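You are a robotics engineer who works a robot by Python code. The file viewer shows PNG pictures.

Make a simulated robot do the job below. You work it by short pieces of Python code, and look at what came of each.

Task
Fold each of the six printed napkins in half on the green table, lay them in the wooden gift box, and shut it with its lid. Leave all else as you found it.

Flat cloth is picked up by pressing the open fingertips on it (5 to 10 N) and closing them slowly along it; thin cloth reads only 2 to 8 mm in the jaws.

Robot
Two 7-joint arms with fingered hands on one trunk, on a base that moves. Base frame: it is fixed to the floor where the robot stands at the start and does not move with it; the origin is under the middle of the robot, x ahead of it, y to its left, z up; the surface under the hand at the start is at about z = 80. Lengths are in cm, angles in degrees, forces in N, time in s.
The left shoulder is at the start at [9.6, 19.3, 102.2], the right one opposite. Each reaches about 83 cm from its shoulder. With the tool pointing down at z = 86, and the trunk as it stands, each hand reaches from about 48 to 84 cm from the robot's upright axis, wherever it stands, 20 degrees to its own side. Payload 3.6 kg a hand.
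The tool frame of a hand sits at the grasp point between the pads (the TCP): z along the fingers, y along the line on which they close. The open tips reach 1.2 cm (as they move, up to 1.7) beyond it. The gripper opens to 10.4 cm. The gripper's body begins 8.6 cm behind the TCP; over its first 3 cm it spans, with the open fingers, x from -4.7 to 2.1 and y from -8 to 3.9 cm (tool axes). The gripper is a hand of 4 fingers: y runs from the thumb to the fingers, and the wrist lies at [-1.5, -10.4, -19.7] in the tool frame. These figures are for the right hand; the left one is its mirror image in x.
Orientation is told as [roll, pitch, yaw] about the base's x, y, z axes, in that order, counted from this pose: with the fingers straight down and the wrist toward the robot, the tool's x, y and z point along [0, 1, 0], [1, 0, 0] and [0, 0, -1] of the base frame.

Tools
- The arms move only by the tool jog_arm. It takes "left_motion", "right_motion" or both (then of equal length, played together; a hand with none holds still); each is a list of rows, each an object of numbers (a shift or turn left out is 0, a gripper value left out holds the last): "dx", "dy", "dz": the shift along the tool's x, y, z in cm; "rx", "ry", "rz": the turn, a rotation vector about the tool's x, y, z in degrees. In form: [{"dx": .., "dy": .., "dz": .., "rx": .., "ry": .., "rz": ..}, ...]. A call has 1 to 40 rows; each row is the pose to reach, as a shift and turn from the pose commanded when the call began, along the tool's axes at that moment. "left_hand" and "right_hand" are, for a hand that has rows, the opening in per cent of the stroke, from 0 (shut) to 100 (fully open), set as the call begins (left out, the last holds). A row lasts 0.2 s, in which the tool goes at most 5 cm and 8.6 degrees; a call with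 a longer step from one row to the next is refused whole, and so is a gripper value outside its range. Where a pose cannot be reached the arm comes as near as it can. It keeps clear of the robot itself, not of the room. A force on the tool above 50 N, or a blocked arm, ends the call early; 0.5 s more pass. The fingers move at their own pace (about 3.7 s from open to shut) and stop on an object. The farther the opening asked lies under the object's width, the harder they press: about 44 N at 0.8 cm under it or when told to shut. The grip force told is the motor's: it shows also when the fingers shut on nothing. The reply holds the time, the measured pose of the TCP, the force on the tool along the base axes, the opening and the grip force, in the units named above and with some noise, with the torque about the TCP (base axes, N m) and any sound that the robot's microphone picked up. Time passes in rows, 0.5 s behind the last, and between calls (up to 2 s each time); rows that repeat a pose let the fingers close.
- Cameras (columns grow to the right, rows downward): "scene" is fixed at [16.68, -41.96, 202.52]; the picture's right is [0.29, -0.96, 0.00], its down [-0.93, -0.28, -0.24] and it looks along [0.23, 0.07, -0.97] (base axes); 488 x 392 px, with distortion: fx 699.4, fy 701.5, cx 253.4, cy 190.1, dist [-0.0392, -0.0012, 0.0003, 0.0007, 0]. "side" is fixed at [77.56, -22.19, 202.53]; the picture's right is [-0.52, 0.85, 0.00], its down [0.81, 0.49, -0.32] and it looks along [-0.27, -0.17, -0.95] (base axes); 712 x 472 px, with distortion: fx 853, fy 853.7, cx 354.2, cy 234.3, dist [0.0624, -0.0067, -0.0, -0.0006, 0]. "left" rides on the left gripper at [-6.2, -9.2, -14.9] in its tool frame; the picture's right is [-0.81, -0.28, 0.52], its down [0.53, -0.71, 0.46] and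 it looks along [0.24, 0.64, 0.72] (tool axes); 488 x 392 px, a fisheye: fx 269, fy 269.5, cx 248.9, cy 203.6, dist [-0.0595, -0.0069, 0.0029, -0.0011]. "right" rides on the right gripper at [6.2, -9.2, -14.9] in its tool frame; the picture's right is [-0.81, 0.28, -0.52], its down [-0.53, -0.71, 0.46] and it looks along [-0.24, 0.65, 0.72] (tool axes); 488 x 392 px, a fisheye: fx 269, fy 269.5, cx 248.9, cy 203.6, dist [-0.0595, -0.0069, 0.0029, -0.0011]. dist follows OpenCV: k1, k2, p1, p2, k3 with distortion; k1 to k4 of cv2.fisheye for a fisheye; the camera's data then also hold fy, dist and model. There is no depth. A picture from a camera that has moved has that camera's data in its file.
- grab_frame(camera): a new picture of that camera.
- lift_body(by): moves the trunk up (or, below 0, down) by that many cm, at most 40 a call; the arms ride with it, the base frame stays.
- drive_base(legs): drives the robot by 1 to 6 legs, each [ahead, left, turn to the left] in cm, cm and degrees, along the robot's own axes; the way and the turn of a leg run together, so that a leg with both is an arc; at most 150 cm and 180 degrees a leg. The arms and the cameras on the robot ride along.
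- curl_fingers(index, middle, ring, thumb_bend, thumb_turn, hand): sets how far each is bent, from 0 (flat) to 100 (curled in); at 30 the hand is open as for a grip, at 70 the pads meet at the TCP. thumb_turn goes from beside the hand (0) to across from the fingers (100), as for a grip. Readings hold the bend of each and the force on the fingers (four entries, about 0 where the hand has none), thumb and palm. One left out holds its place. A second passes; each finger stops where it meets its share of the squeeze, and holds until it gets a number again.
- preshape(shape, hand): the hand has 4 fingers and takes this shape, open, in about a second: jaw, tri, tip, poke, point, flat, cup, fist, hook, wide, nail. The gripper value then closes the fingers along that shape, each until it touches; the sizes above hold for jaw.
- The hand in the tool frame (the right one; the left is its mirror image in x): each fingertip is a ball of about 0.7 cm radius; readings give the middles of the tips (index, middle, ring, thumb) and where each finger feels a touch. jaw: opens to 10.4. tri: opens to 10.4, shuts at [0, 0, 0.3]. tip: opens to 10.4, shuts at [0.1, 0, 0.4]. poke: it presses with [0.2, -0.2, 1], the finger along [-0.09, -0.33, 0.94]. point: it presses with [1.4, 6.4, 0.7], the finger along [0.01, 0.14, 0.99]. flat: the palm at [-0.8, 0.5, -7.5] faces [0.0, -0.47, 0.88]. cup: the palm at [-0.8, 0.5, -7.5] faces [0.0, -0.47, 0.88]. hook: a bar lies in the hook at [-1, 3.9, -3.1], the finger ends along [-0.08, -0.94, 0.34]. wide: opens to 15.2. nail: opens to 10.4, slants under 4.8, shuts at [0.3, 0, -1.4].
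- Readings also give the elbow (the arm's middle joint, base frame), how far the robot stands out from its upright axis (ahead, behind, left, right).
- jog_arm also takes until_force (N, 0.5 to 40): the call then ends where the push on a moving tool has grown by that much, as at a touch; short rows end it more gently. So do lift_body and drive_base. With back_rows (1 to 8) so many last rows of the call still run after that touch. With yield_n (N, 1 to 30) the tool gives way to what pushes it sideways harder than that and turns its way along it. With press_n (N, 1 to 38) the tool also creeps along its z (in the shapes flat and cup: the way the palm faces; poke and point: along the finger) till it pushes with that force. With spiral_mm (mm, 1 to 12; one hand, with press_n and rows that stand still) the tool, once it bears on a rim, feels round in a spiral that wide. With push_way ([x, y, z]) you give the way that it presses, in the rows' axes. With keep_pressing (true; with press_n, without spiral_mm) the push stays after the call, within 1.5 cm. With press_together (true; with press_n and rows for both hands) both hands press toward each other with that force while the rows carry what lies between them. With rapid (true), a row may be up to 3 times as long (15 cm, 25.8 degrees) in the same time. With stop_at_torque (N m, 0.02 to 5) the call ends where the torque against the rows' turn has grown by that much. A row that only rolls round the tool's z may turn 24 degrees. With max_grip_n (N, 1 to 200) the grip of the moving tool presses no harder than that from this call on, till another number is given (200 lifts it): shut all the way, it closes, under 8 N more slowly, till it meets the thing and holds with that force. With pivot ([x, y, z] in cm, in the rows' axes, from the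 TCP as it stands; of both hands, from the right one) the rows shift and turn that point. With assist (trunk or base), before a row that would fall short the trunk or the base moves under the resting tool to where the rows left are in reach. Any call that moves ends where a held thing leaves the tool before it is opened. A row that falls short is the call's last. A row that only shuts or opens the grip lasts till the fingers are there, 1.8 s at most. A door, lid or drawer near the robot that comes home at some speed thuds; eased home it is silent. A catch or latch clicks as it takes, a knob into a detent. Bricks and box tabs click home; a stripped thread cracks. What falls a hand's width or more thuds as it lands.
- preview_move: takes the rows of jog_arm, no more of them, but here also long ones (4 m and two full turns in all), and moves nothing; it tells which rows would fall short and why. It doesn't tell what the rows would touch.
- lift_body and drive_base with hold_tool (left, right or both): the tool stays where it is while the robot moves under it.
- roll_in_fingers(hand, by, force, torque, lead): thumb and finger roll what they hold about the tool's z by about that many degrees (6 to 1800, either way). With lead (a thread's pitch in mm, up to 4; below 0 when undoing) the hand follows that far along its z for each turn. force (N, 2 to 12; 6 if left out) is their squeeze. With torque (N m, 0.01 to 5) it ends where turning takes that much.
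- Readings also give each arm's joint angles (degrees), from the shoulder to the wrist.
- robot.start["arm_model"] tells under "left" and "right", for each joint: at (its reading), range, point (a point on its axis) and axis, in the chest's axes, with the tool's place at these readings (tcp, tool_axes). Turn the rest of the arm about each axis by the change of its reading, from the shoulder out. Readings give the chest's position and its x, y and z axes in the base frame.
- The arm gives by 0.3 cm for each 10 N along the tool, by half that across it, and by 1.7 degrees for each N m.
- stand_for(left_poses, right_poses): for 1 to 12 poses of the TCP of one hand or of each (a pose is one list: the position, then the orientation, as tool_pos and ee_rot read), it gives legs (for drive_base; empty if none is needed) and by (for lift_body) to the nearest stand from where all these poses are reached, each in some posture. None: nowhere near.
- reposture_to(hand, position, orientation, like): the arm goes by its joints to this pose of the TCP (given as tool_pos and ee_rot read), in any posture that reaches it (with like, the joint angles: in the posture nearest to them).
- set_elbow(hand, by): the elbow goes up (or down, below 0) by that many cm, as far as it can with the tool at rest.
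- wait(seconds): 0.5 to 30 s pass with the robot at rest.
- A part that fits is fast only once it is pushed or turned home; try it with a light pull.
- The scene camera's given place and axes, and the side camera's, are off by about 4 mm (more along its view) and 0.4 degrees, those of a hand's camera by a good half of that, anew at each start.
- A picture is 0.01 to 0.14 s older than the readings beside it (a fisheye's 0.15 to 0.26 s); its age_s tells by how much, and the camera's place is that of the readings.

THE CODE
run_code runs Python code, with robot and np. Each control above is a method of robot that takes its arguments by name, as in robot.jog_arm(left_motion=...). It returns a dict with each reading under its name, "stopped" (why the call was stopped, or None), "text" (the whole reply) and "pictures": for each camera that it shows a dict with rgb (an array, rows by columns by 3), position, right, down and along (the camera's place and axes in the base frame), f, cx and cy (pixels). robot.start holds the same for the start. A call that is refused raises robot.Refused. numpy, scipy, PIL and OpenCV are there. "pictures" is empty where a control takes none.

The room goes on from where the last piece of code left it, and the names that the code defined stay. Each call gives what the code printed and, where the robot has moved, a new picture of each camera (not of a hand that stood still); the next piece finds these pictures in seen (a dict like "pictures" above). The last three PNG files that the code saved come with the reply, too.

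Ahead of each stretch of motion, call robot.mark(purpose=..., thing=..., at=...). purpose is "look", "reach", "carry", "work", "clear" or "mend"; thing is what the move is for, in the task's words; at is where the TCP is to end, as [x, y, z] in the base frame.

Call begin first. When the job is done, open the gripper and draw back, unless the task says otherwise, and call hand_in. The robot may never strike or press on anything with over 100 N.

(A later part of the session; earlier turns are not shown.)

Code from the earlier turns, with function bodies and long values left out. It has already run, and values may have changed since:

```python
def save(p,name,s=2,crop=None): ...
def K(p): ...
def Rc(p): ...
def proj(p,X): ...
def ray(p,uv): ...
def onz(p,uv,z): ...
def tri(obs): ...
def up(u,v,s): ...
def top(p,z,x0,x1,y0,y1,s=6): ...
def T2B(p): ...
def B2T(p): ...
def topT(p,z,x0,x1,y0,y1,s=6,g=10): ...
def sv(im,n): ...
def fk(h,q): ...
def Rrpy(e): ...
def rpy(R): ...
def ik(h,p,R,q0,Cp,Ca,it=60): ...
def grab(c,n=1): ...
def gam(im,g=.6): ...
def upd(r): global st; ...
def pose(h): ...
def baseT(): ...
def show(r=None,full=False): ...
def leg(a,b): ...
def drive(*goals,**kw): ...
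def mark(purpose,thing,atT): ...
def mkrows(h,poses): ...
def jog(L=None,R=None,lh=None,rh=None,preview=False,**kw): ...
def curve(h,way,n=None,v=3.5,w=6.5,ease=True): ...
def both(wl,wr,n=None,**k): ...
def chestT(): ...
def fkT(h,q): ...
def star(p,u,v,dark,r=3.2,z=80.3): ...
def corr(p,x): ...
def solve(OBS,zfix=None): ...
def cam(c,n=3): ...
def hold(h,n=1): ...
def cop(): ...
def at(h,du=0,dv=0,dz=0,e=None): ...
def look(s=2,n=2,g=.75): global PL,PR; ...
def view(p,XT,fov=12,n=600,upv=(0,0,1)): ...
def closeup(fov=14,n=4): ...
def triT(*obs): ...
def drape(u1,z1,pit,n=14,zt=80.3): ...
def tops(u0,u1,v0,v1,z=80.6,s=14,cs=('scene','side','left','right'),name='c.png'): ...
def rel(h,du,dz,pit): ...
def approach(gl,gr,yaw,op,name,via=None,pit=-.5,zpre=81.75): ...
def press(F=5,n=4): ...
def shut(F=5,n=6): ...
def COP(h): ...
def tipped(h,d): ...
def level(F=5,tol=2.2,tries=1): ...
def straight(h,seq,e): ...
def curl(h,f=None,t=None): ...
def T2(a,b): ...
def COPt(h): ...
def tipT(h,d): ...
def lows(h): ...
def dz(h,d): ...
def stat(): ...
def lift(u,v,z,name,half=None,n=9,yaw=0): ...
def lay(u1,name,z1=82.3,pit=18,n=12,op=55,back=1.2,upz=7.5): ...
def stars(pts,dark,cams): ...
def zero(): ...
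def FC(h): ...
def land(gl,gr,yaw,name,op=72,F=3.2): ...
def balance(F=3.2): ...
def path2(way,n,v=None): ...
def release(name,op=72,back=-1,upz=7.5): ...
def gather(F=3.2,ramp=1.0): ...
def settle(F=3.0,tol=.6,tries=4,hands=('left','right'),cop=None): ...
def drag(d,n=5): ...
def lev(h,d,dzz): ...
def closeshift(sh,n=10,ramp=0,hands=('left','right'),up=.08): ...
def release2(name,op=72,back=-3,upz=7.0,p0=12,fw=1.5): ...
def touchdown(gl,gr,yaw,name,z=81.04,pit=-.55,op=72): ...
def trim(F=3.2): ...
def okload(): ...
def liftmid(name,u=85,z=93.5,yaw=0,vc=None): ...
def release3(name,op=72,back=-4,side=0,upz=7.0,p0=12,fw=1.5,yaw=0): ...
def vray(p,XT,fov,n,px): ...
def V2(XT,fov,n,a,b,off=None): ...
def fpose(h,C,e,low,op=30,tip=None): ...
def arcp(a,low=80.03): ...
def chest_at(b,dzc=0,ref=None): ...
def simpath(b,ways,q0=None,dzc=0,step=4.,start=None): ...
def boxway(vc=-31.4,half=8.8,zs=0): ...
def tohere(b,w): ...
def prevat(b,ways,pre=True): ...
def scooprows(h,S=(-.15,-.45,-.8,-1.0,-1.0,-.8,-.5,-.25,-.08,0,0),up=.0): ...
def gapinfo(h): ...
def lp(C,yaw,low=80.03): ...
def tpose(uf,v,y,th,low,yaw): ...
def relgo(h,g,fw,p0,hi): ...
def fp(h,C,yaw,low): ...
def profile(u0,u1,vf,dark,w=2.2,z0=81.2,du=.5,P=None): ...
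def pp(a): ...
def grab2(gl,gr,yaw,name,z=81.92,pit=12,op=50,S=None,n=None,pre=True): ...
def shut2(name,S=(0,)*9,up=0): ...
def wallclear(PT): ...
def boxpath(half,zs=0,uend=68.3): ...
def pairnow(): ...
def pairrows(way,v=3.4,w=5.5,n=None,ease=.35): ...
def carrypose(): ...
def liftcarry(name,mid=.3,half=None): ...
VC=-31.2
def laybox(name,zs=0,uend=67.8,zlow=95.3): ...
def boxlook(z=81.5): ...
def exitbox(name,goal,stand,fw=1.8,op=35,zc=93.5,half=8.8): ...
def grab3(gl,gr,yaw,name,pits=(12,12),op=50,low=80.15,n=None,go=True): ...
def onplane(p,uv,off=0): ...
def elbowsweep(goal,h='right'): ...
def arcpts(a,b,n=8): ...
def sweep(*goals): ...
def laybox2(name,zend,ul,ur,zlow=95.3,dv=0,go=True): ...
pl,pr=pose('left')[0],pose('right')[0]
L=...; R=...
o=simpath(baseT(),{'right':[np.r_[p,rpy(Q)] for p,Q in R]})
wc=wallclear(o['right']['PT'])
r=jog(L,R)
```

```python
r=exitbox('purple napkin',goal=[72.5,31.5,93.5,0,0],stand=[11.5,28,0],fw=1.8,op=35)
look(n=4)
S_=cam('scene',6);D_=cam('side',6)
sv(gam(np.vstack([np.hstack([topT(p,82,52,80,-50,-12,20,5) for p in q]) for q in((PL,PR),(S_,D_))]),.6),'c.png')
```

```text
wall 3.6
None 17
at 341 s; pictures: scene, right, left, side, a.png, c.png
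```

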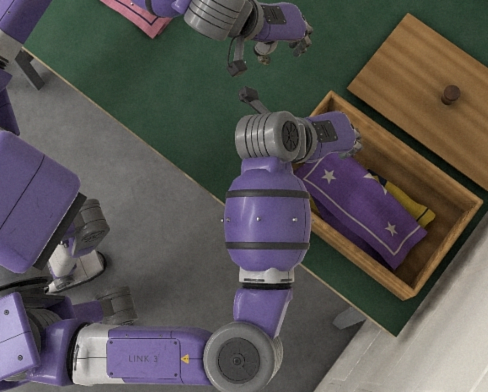

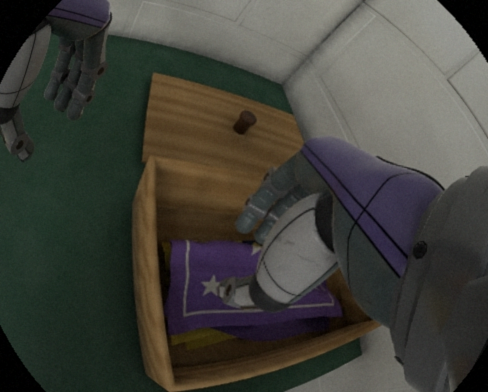

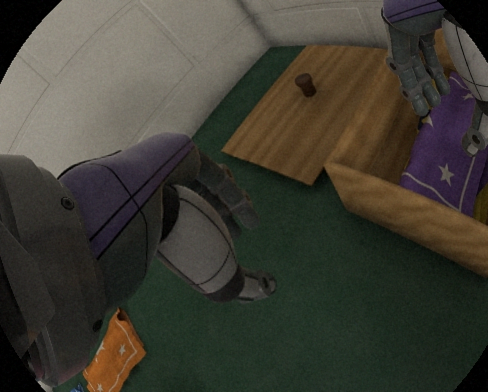

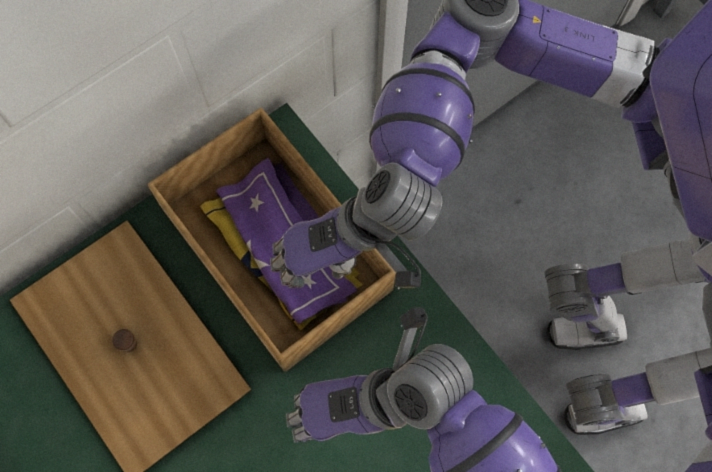

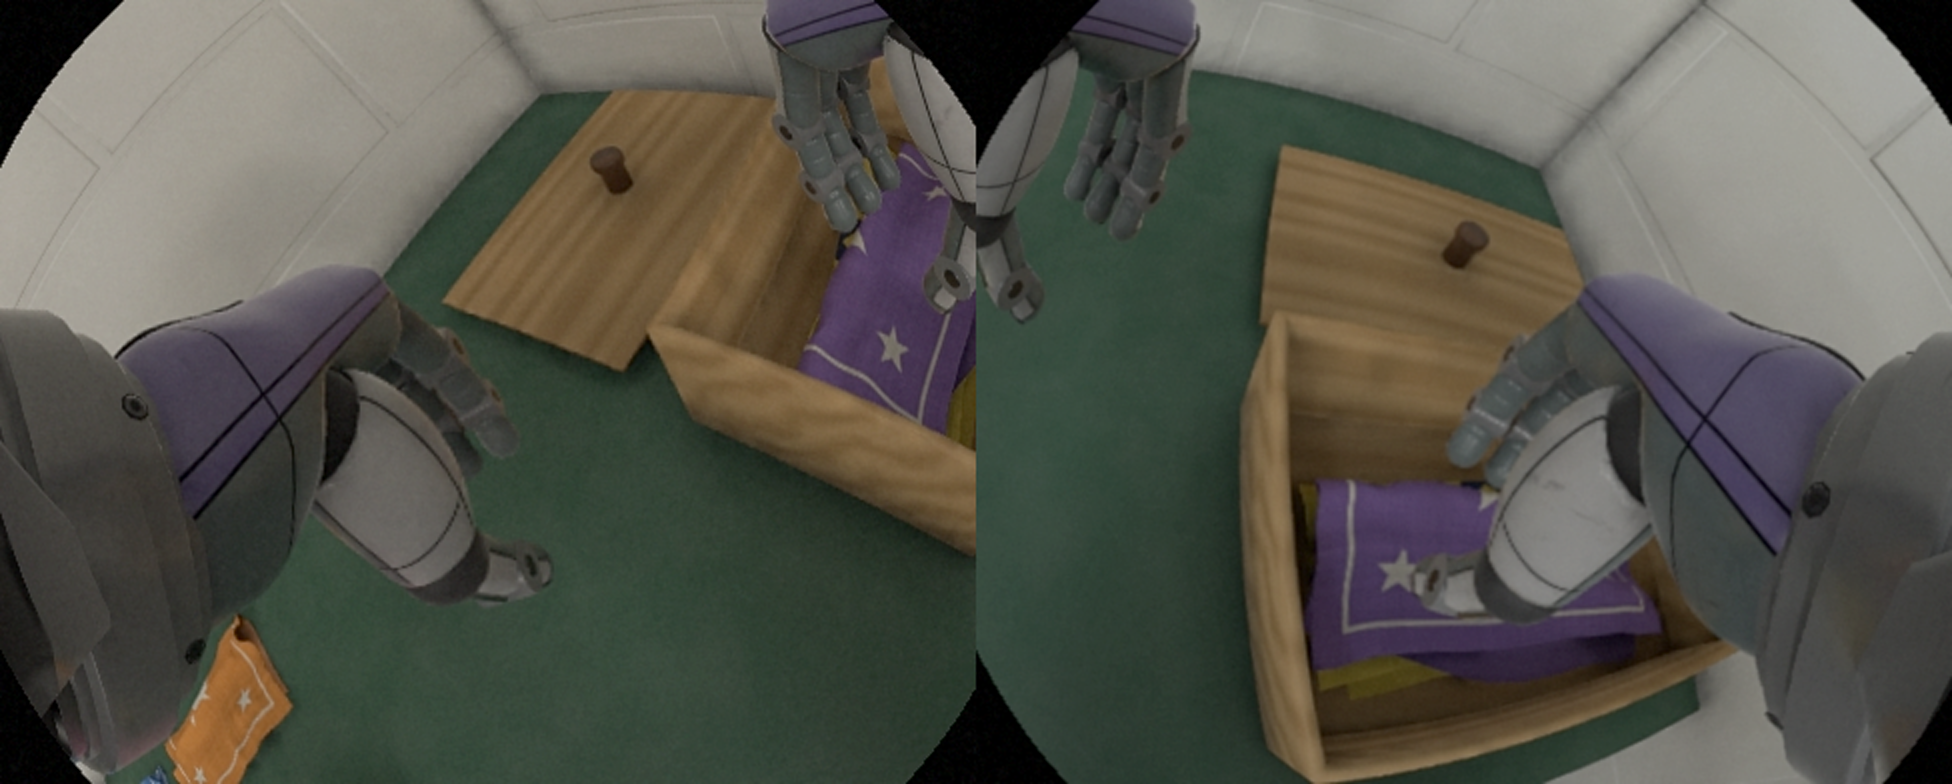

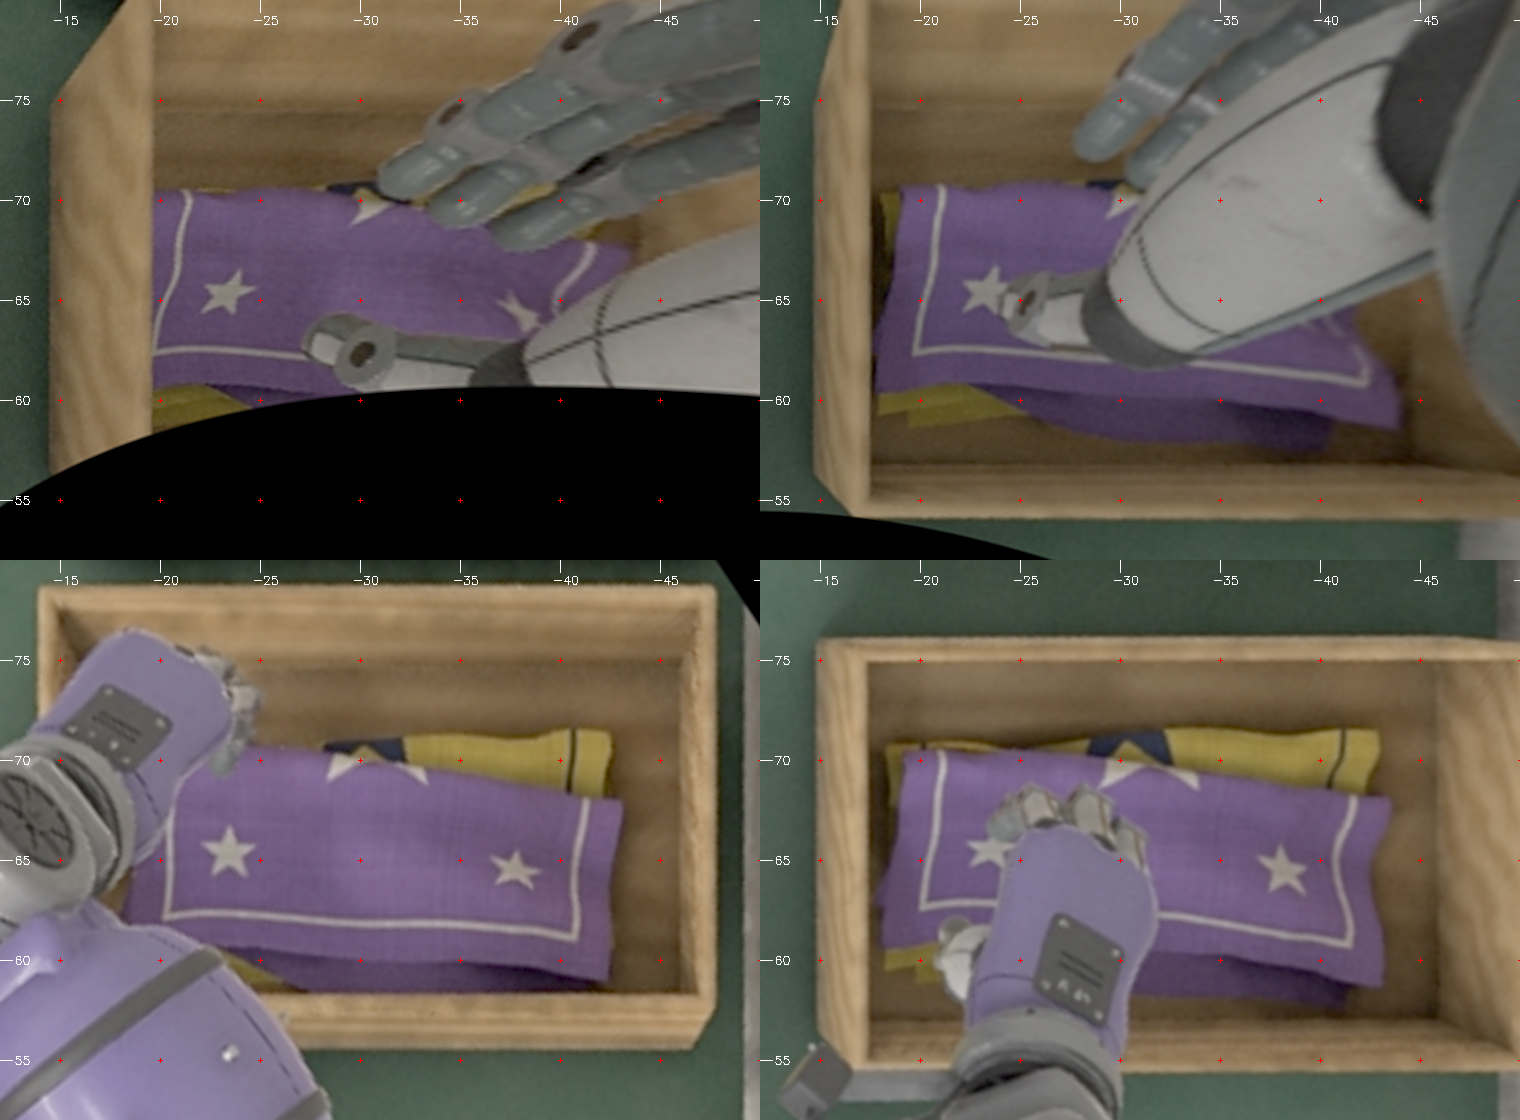

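```python
g=[11.5,28,0];print(sweep(g))
if sweep(g)>1.8:
    mark('reach','pink napkin',[72.5,31.5,93.5])
    r=drive(g);print(r['stopped'],baseT(),pairnow())
    look(n=6)
    sv(gam(np.hstack([topT(p,81.2,60,84,14,50,20,5) for p in(PL,PR)]),.7),'c.png')
```

```text
10.1
None [11.46818295 27.77460674  0.1       ] [72.56146264 31.69379064 93.475       0.32557524  0.2         0.1
  8.78048119]
at 343 s; pictures: scene, right, left, side, a.png, c.png
```

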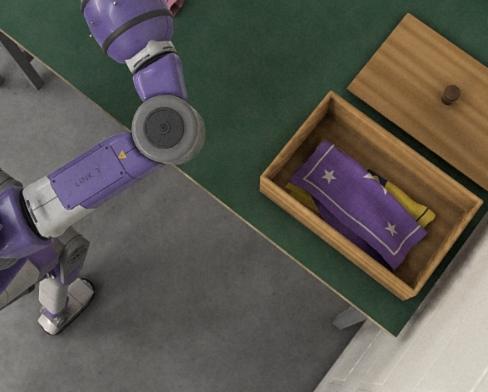

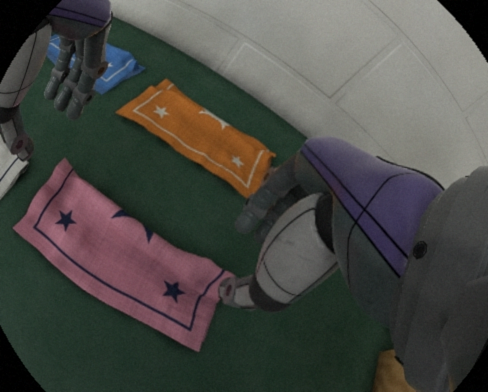

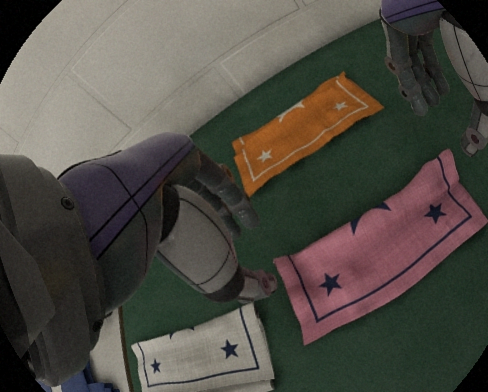

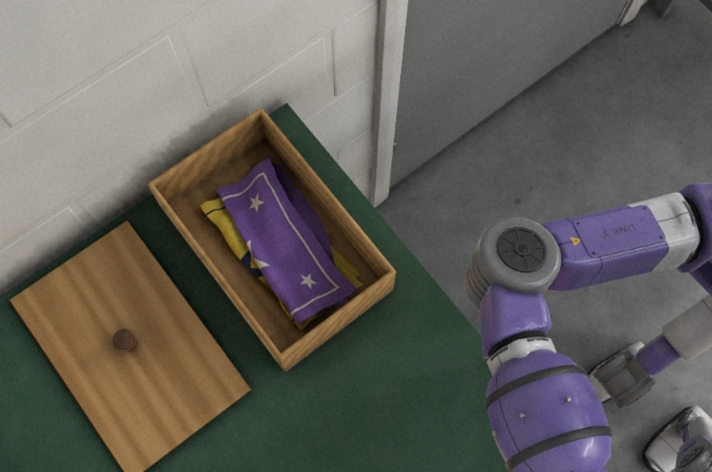

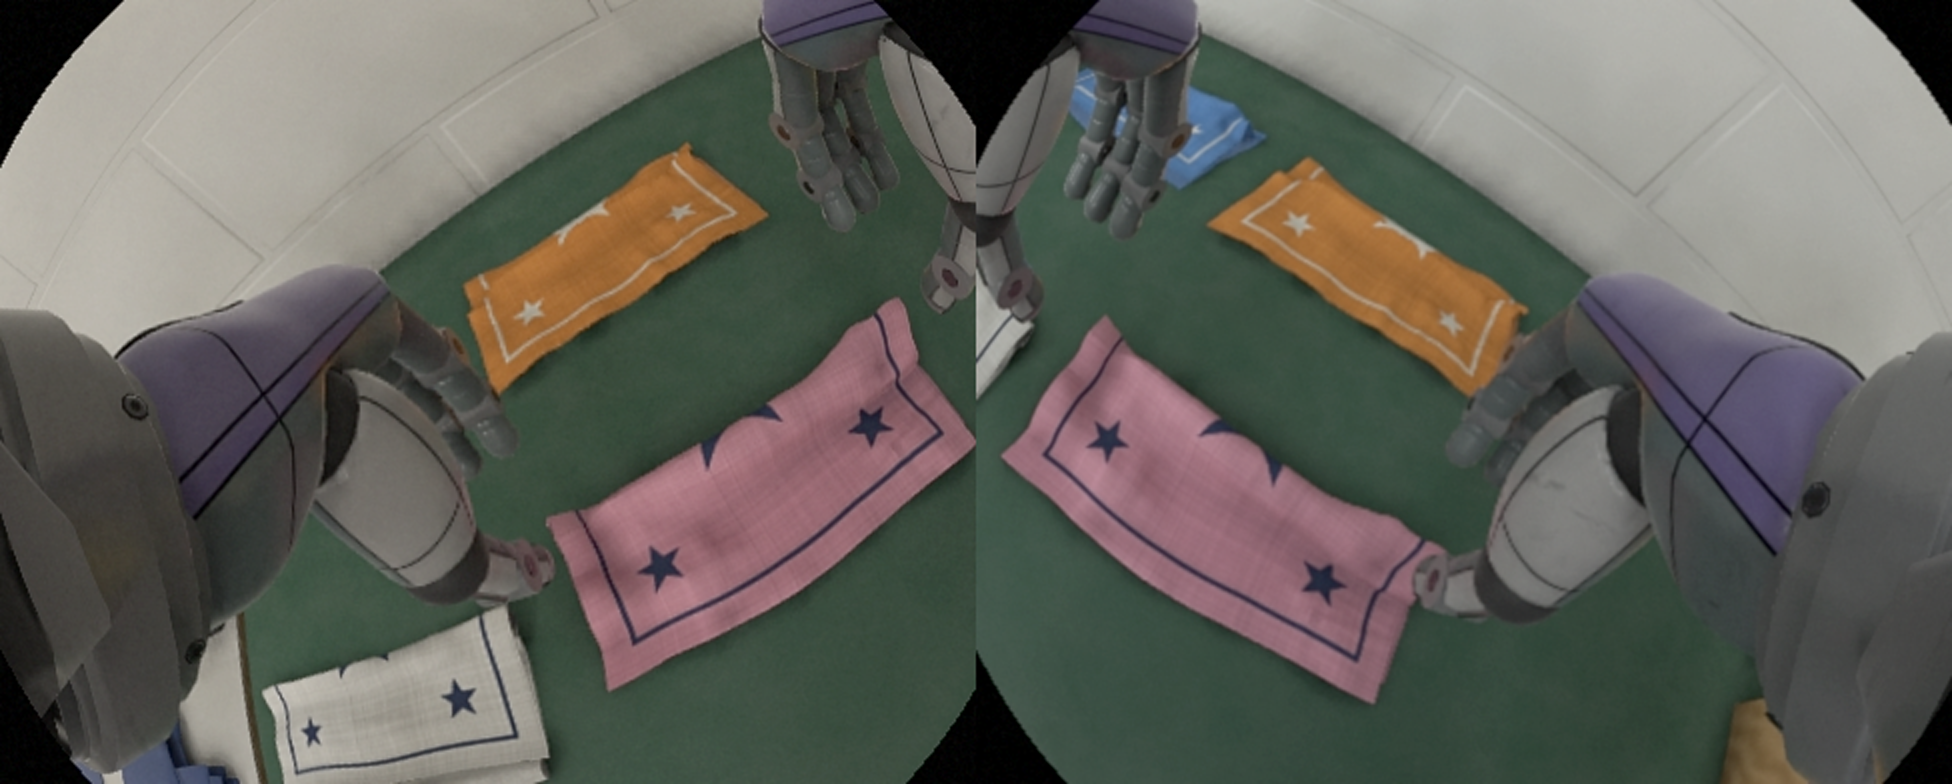

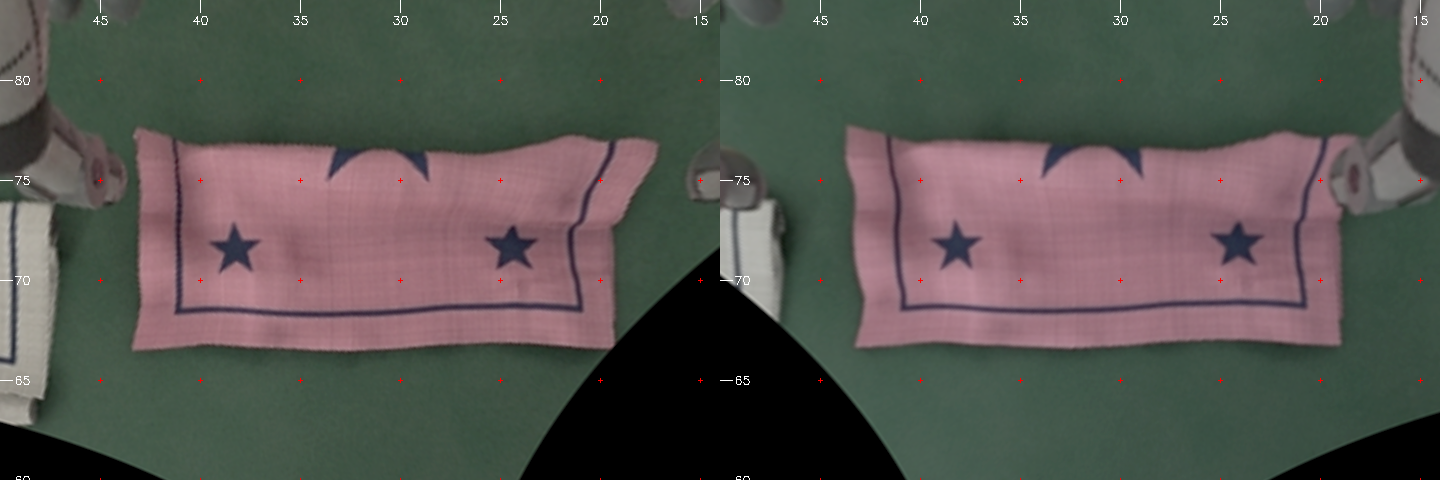

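```python
a=profile(69,78,lambda u:41.2,True,w=1.8);pp(a);print()
b=profile(69,78,lambda u:21-max(0,u-73)*.3,True,w=2.2);pp(b)
print(T2((708,467),(1200,435)),T2((781,419),(1277,483)))
print(T2((577,511),(1121,337)),T2((877,313),(1423,540)))
print(B2T(PL['position']),B2T(PR['position']))
sv(gam(np.vstack([np.hstack([topT(p,z,70,81,16,46,24,5) for p in(PL,PR)]) for z in(82,83,84)]),.6),'c.png')
```

```text
(69.3 41.4 79.9) (69.7 41.2 80.4) (70.1 41.2 80.8) (70.5 41.0 81.4) (71.0 41.0 81.4) (71.4 41.0 81.6) (71.9 41.0 81.6) (72.4 41.0 81.6) (72.9 41.0 81.6) (73.4 41.0 81.4) (73.9 40.9 81.6) (74.3 41.0 81.6) (74.7 40.9 82.0) (75.1 41.0 82.2) (75.4 40.9 82.5) (75.8 40.9 82.5)

(69.3 20.4 79.9) (69.8 20.5 79.9) (70.3 20.5 79.9) (70.9 20.6 79.7) (71.4 20.7 79.7) (71.9 20.7 79.7) (72.4 20.8 79.7) (73.0 20.8 79.7) (72.9 21.1 81.4) (73.5 20.8 81.2) (73.9 20.8 81.4) (74.2 20.9 82.0) (74.4 20.9 82.5) (74.8 20.8 82.9) (75.2 20.6 83.1) (75.6 20.5 83.1) (76.2 20.3 82.9)
(array([74.5, 33.6, 82.8]), [array([-0.3, -0.5]), array([-0.3,  0.5])]) (array([74.9, 28.8, 82.1]), [array([-0.8, -1.2]), array([-0.7,  1.3])])
(array([76.3, 40.9, 82.8]), [array([-0.5, -0.8]), array([-0.4,  0.8])]) (array([75.7, 20.6, 83.7]), [array([-0.6, -0.8]), array([-0.4,  0.9])])
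[ 63.1827377   34.31229834 108.29986539] [ 63.69599827  28.94823251 108.58674634]
at 343 s; pictures: c.png
```

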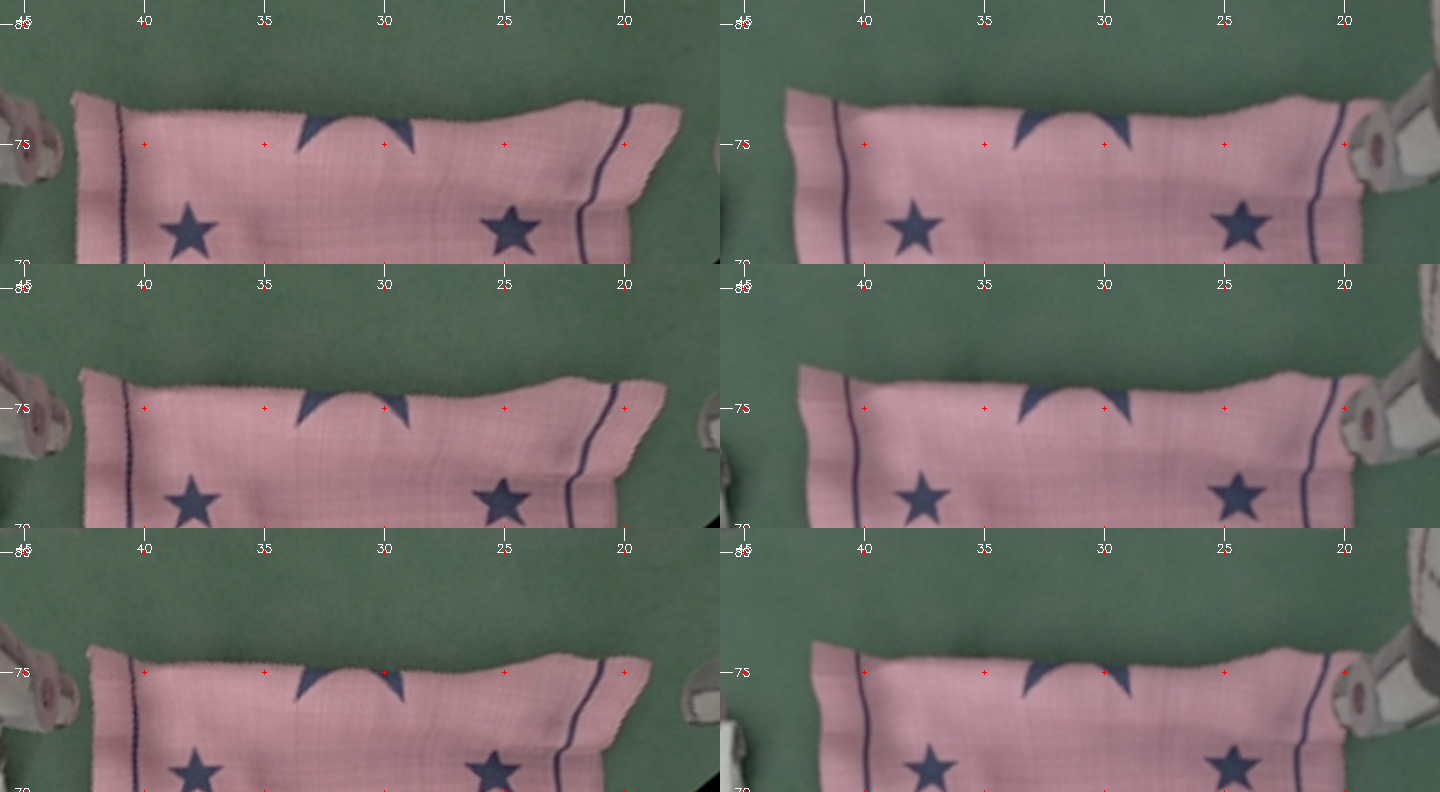

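```python
r=grab3([75.3,39.8],[75.2,22.4],0,'pink napkin',pits=(9,9),op=55,low=79.98)
closeup(16)
```

```text
None [(array([75.25, 39.93, 81.75]), (2.4, 3.8), array([80.11, 80.12, 80.5 , 81.23])), (array([75.15, 22.52, 81.76]), (3.1, 3.1), array([80.15, 80.13, 80.44, 81.39]))]
at 345 s; pictures: scene, right, left, side, a.png, b.png
```

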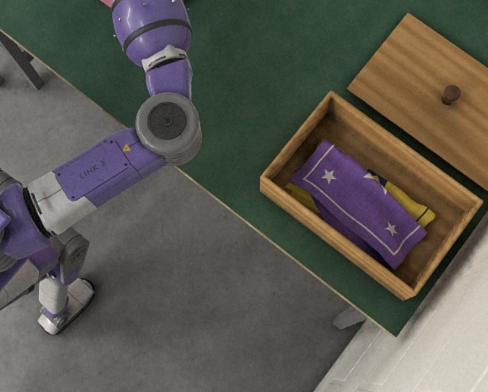

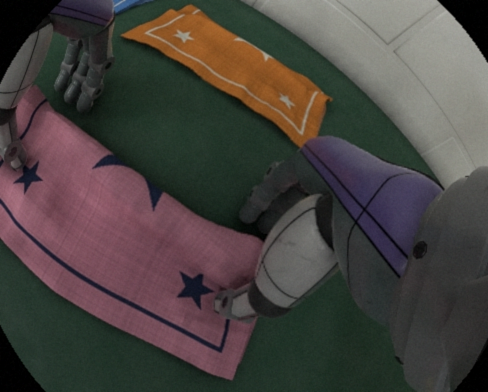

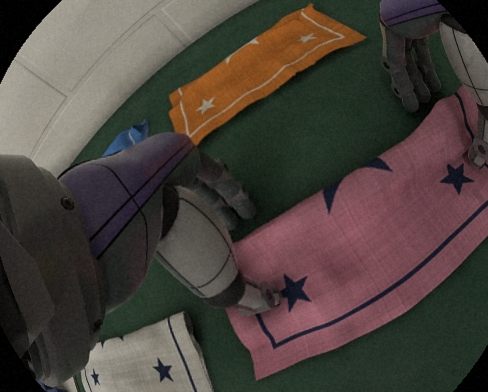

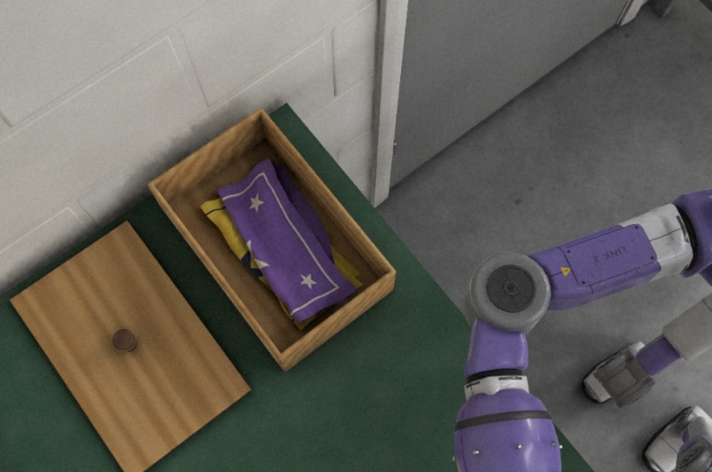

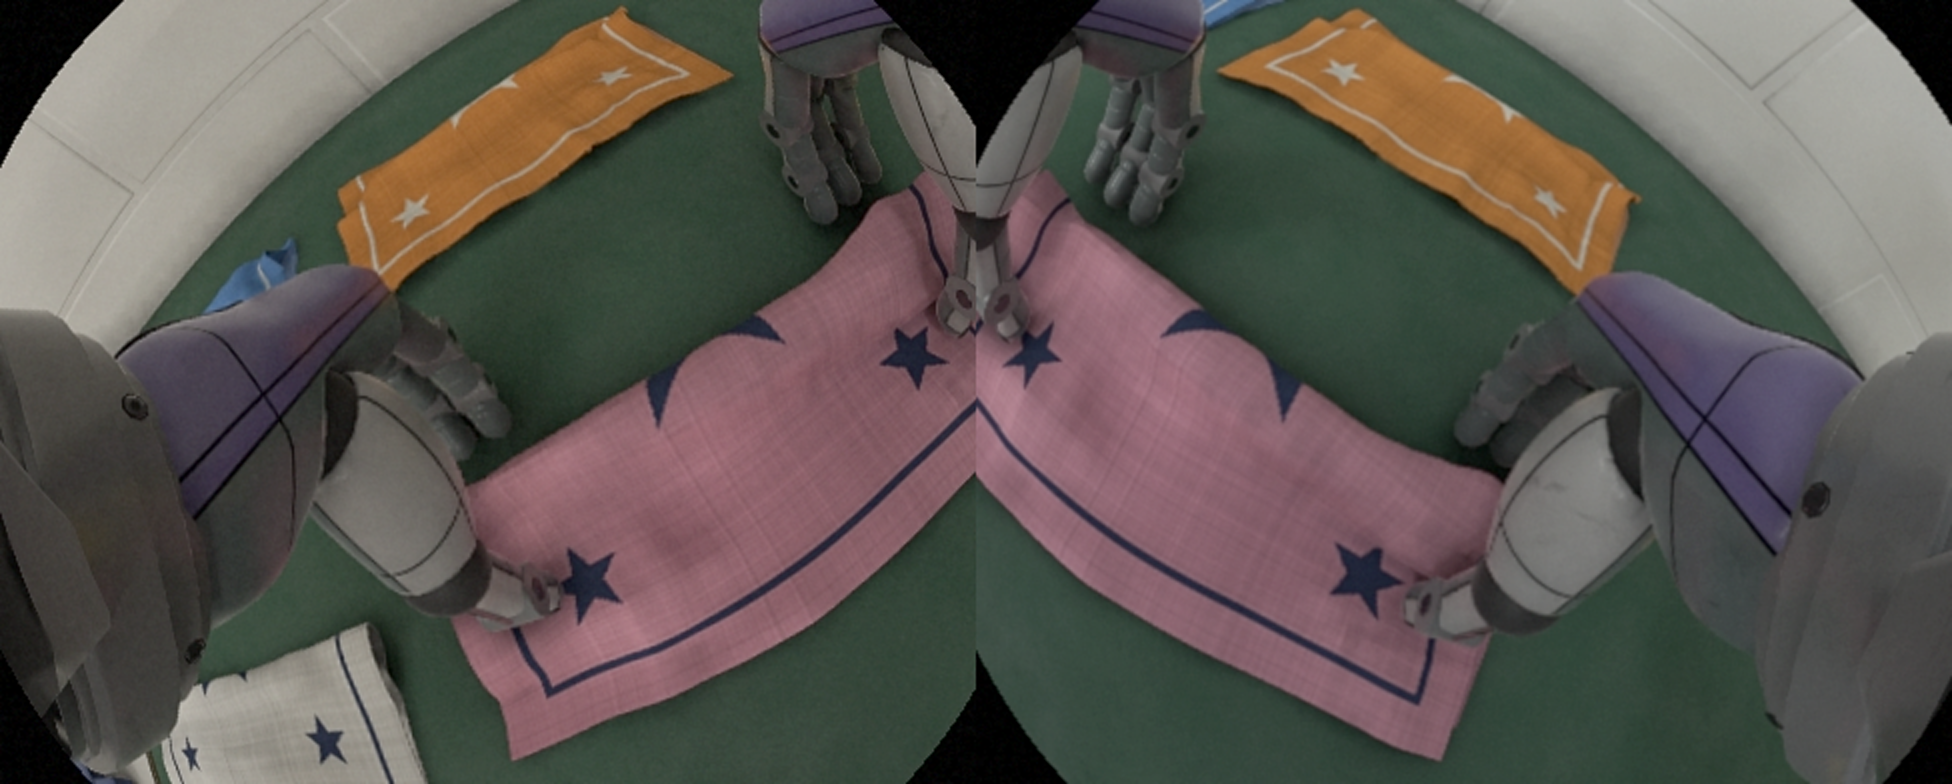

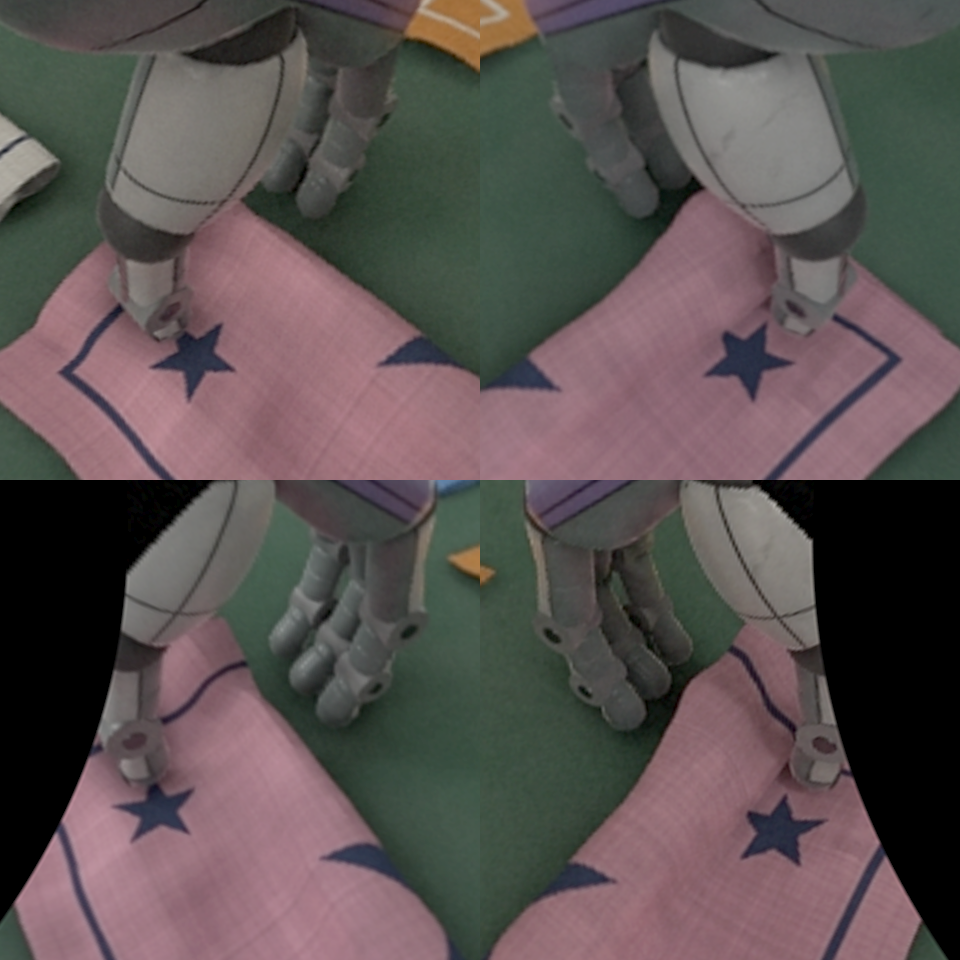

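```python
def shut3(name,z0,dzs,du=(0,0),n=9):
    M=[]
    for i,h in enumerate(('left','right')):
        p,R=pose(h);y=R[:,1].copy();y[2]=0;y/=np.linalg.norm(y)
        M.append([(np.r_[(p+y*du[i]*min(1,1.4*k))[:2],p[2]-z0[i]-dzs[i]*k],R) for k in np.arange(1,n+1)/n])
    mark('reach',name,(M[0][-1][0]+M[1][-1][0])/2)
    r=jog(*M,lh=0,rh=0,max_grip_n=10)
    print(r['stopped'],[(FC(h),gapinfo(h),lows(h)) for h in('left','right')]);return r
PL0,PR0=PL,PR
r=shut3('pink napkin',(.08,.08),(.36,.36),du=(-.4,-.4))
closeup(16)
sv(gam(np.vstack([np.hstack([topT(p,80.5,62,82,14,50,20,5) for p in q]) for q in((PL0,PR0),(PL,PR))]),.7),'c.png')
```

```text
None [((7.1, 4.1), ([3.83, 1.74], -0.88, 0.96, 0.0), array([80.09, 80.48, 80.73, 80.72])), ((7.9, 3.7), ([4.48, 2.01], -1.08, 1.48, 0.1), array([80.09, 80.5 , 80.8 , 80.82]))]
at 348 s; pictures: scene, right, left, side, a.png, b.png, c.png
```

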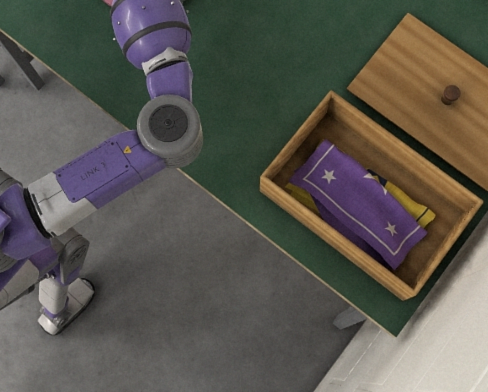

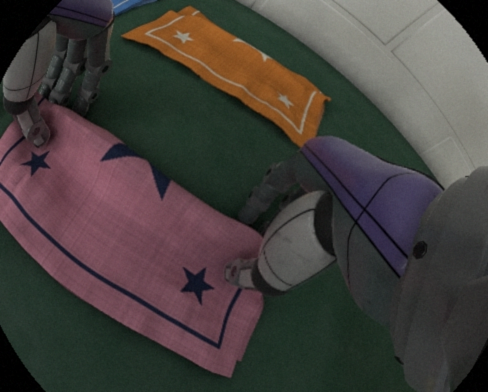

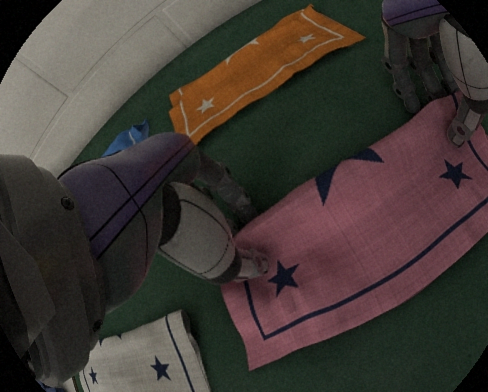

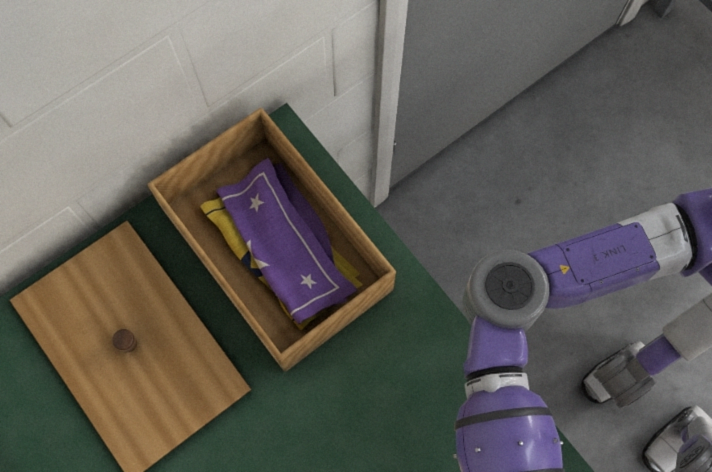

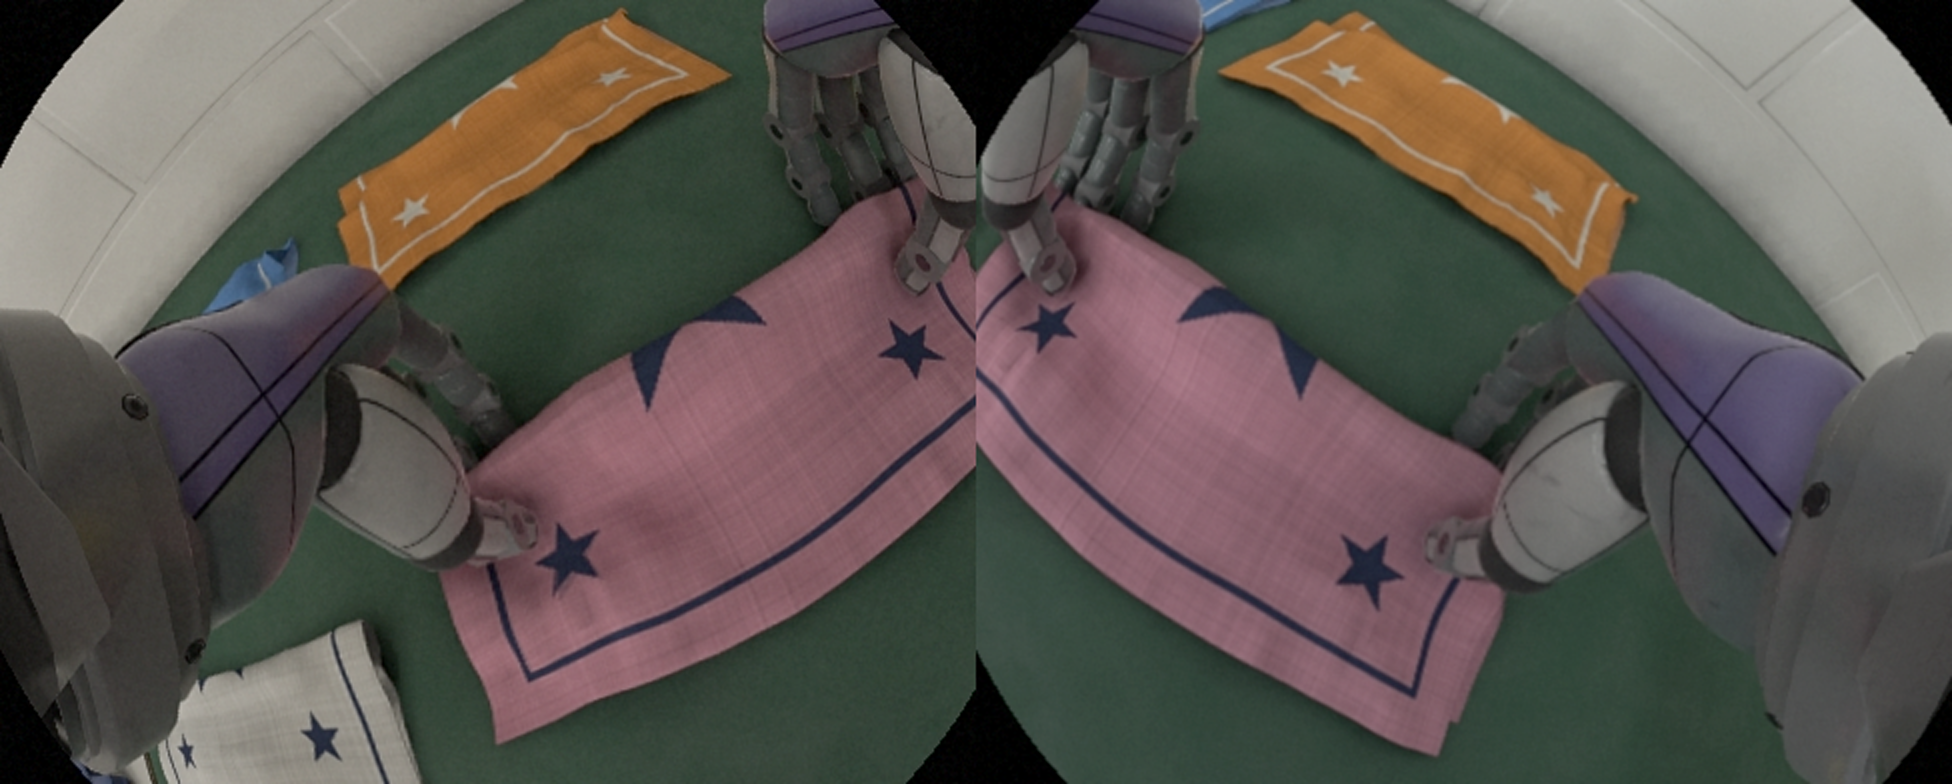

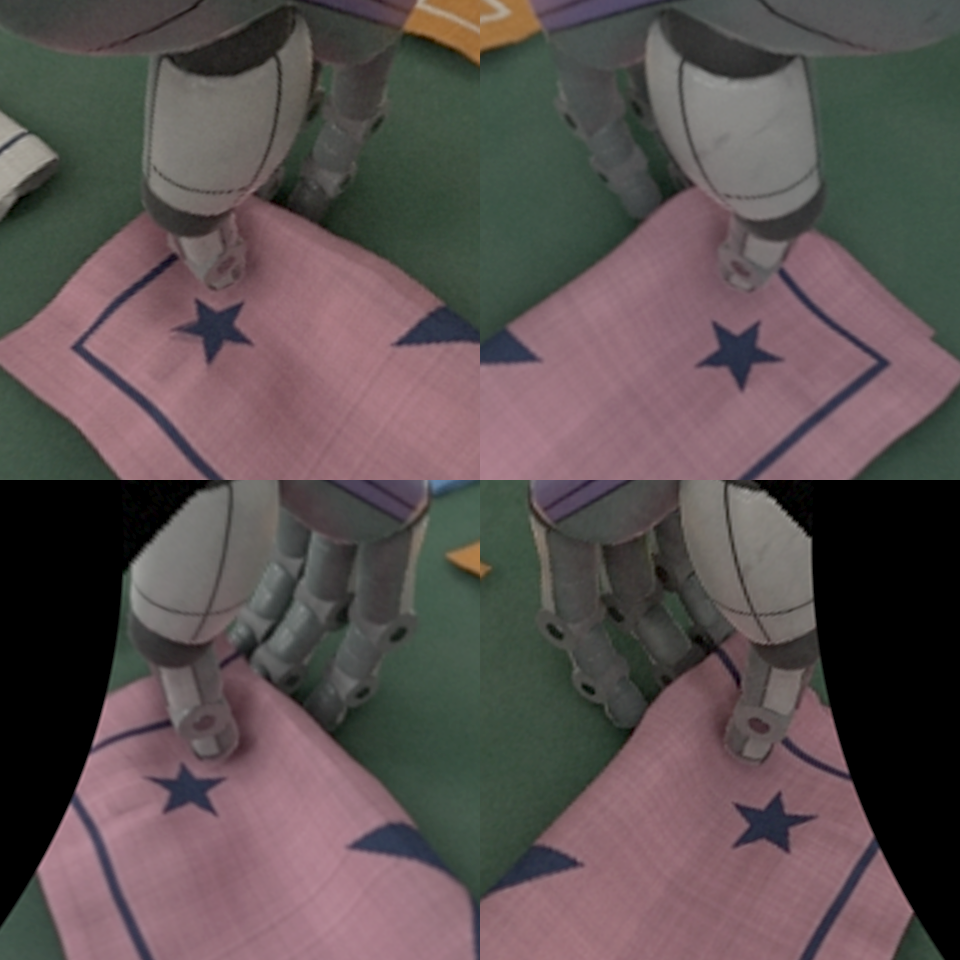

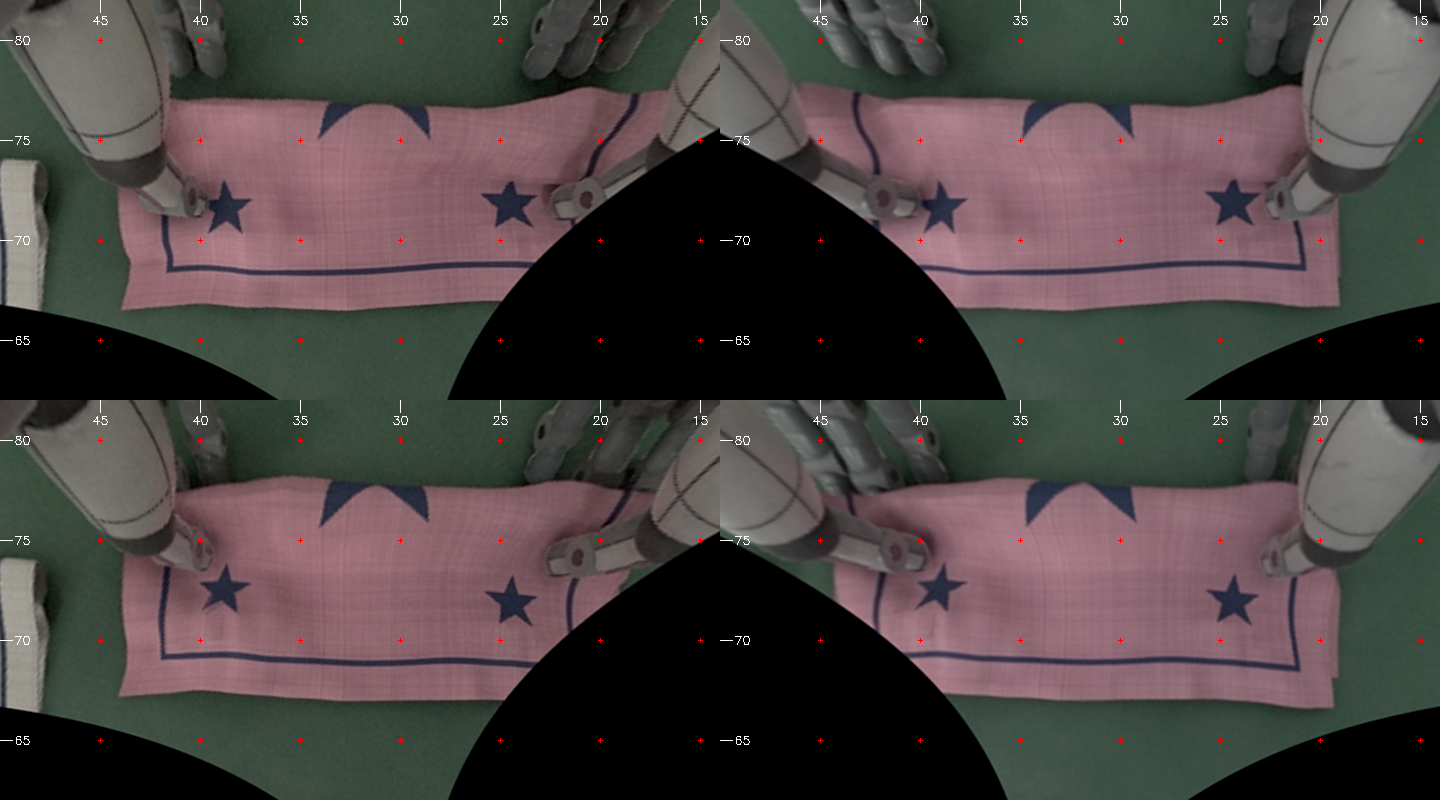

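```python
L=[dz('left',d) for d in(-.1,.0,.03,.03,.03)];R=[dz('right',d) for d in(-.1,.0,.04,.04,.04)]
print(mkrows('left',L)[-1],mkrows('right',R)[-1])
r=jog(L,R,lh=0,rh=0,max_grip_n=10)
print(r['stopped'],[(FC(h),gapinfo(h),lows(h)) for h in('left','right')])
closeup(16)
```

```text
{'dx': -0.0, 'dy': -0.004, 'dz': -0.03, 'rx': 0.0, 'ry': 0.0, 'rz': 0.0} {'dx': 0.0, 'dy': -0.006, 'dz': -0.04, 'rx': 0.0, 'ry': 0.0, 'rz': 0.0}
None [((5.9, 0.2), ([1.41, 1.39], -0.52, 0.0, 9.9), array([80.23, 80.21, 80.82, 80.34])), ((4.9, 2.8), ([1.86, 1.88], 0.87, 0.41, 10.6), array([80.14, 80.53, 80.72, 80.86]))]
at 350 s; pictures: scene, right, left, side, a.png, b.png
```

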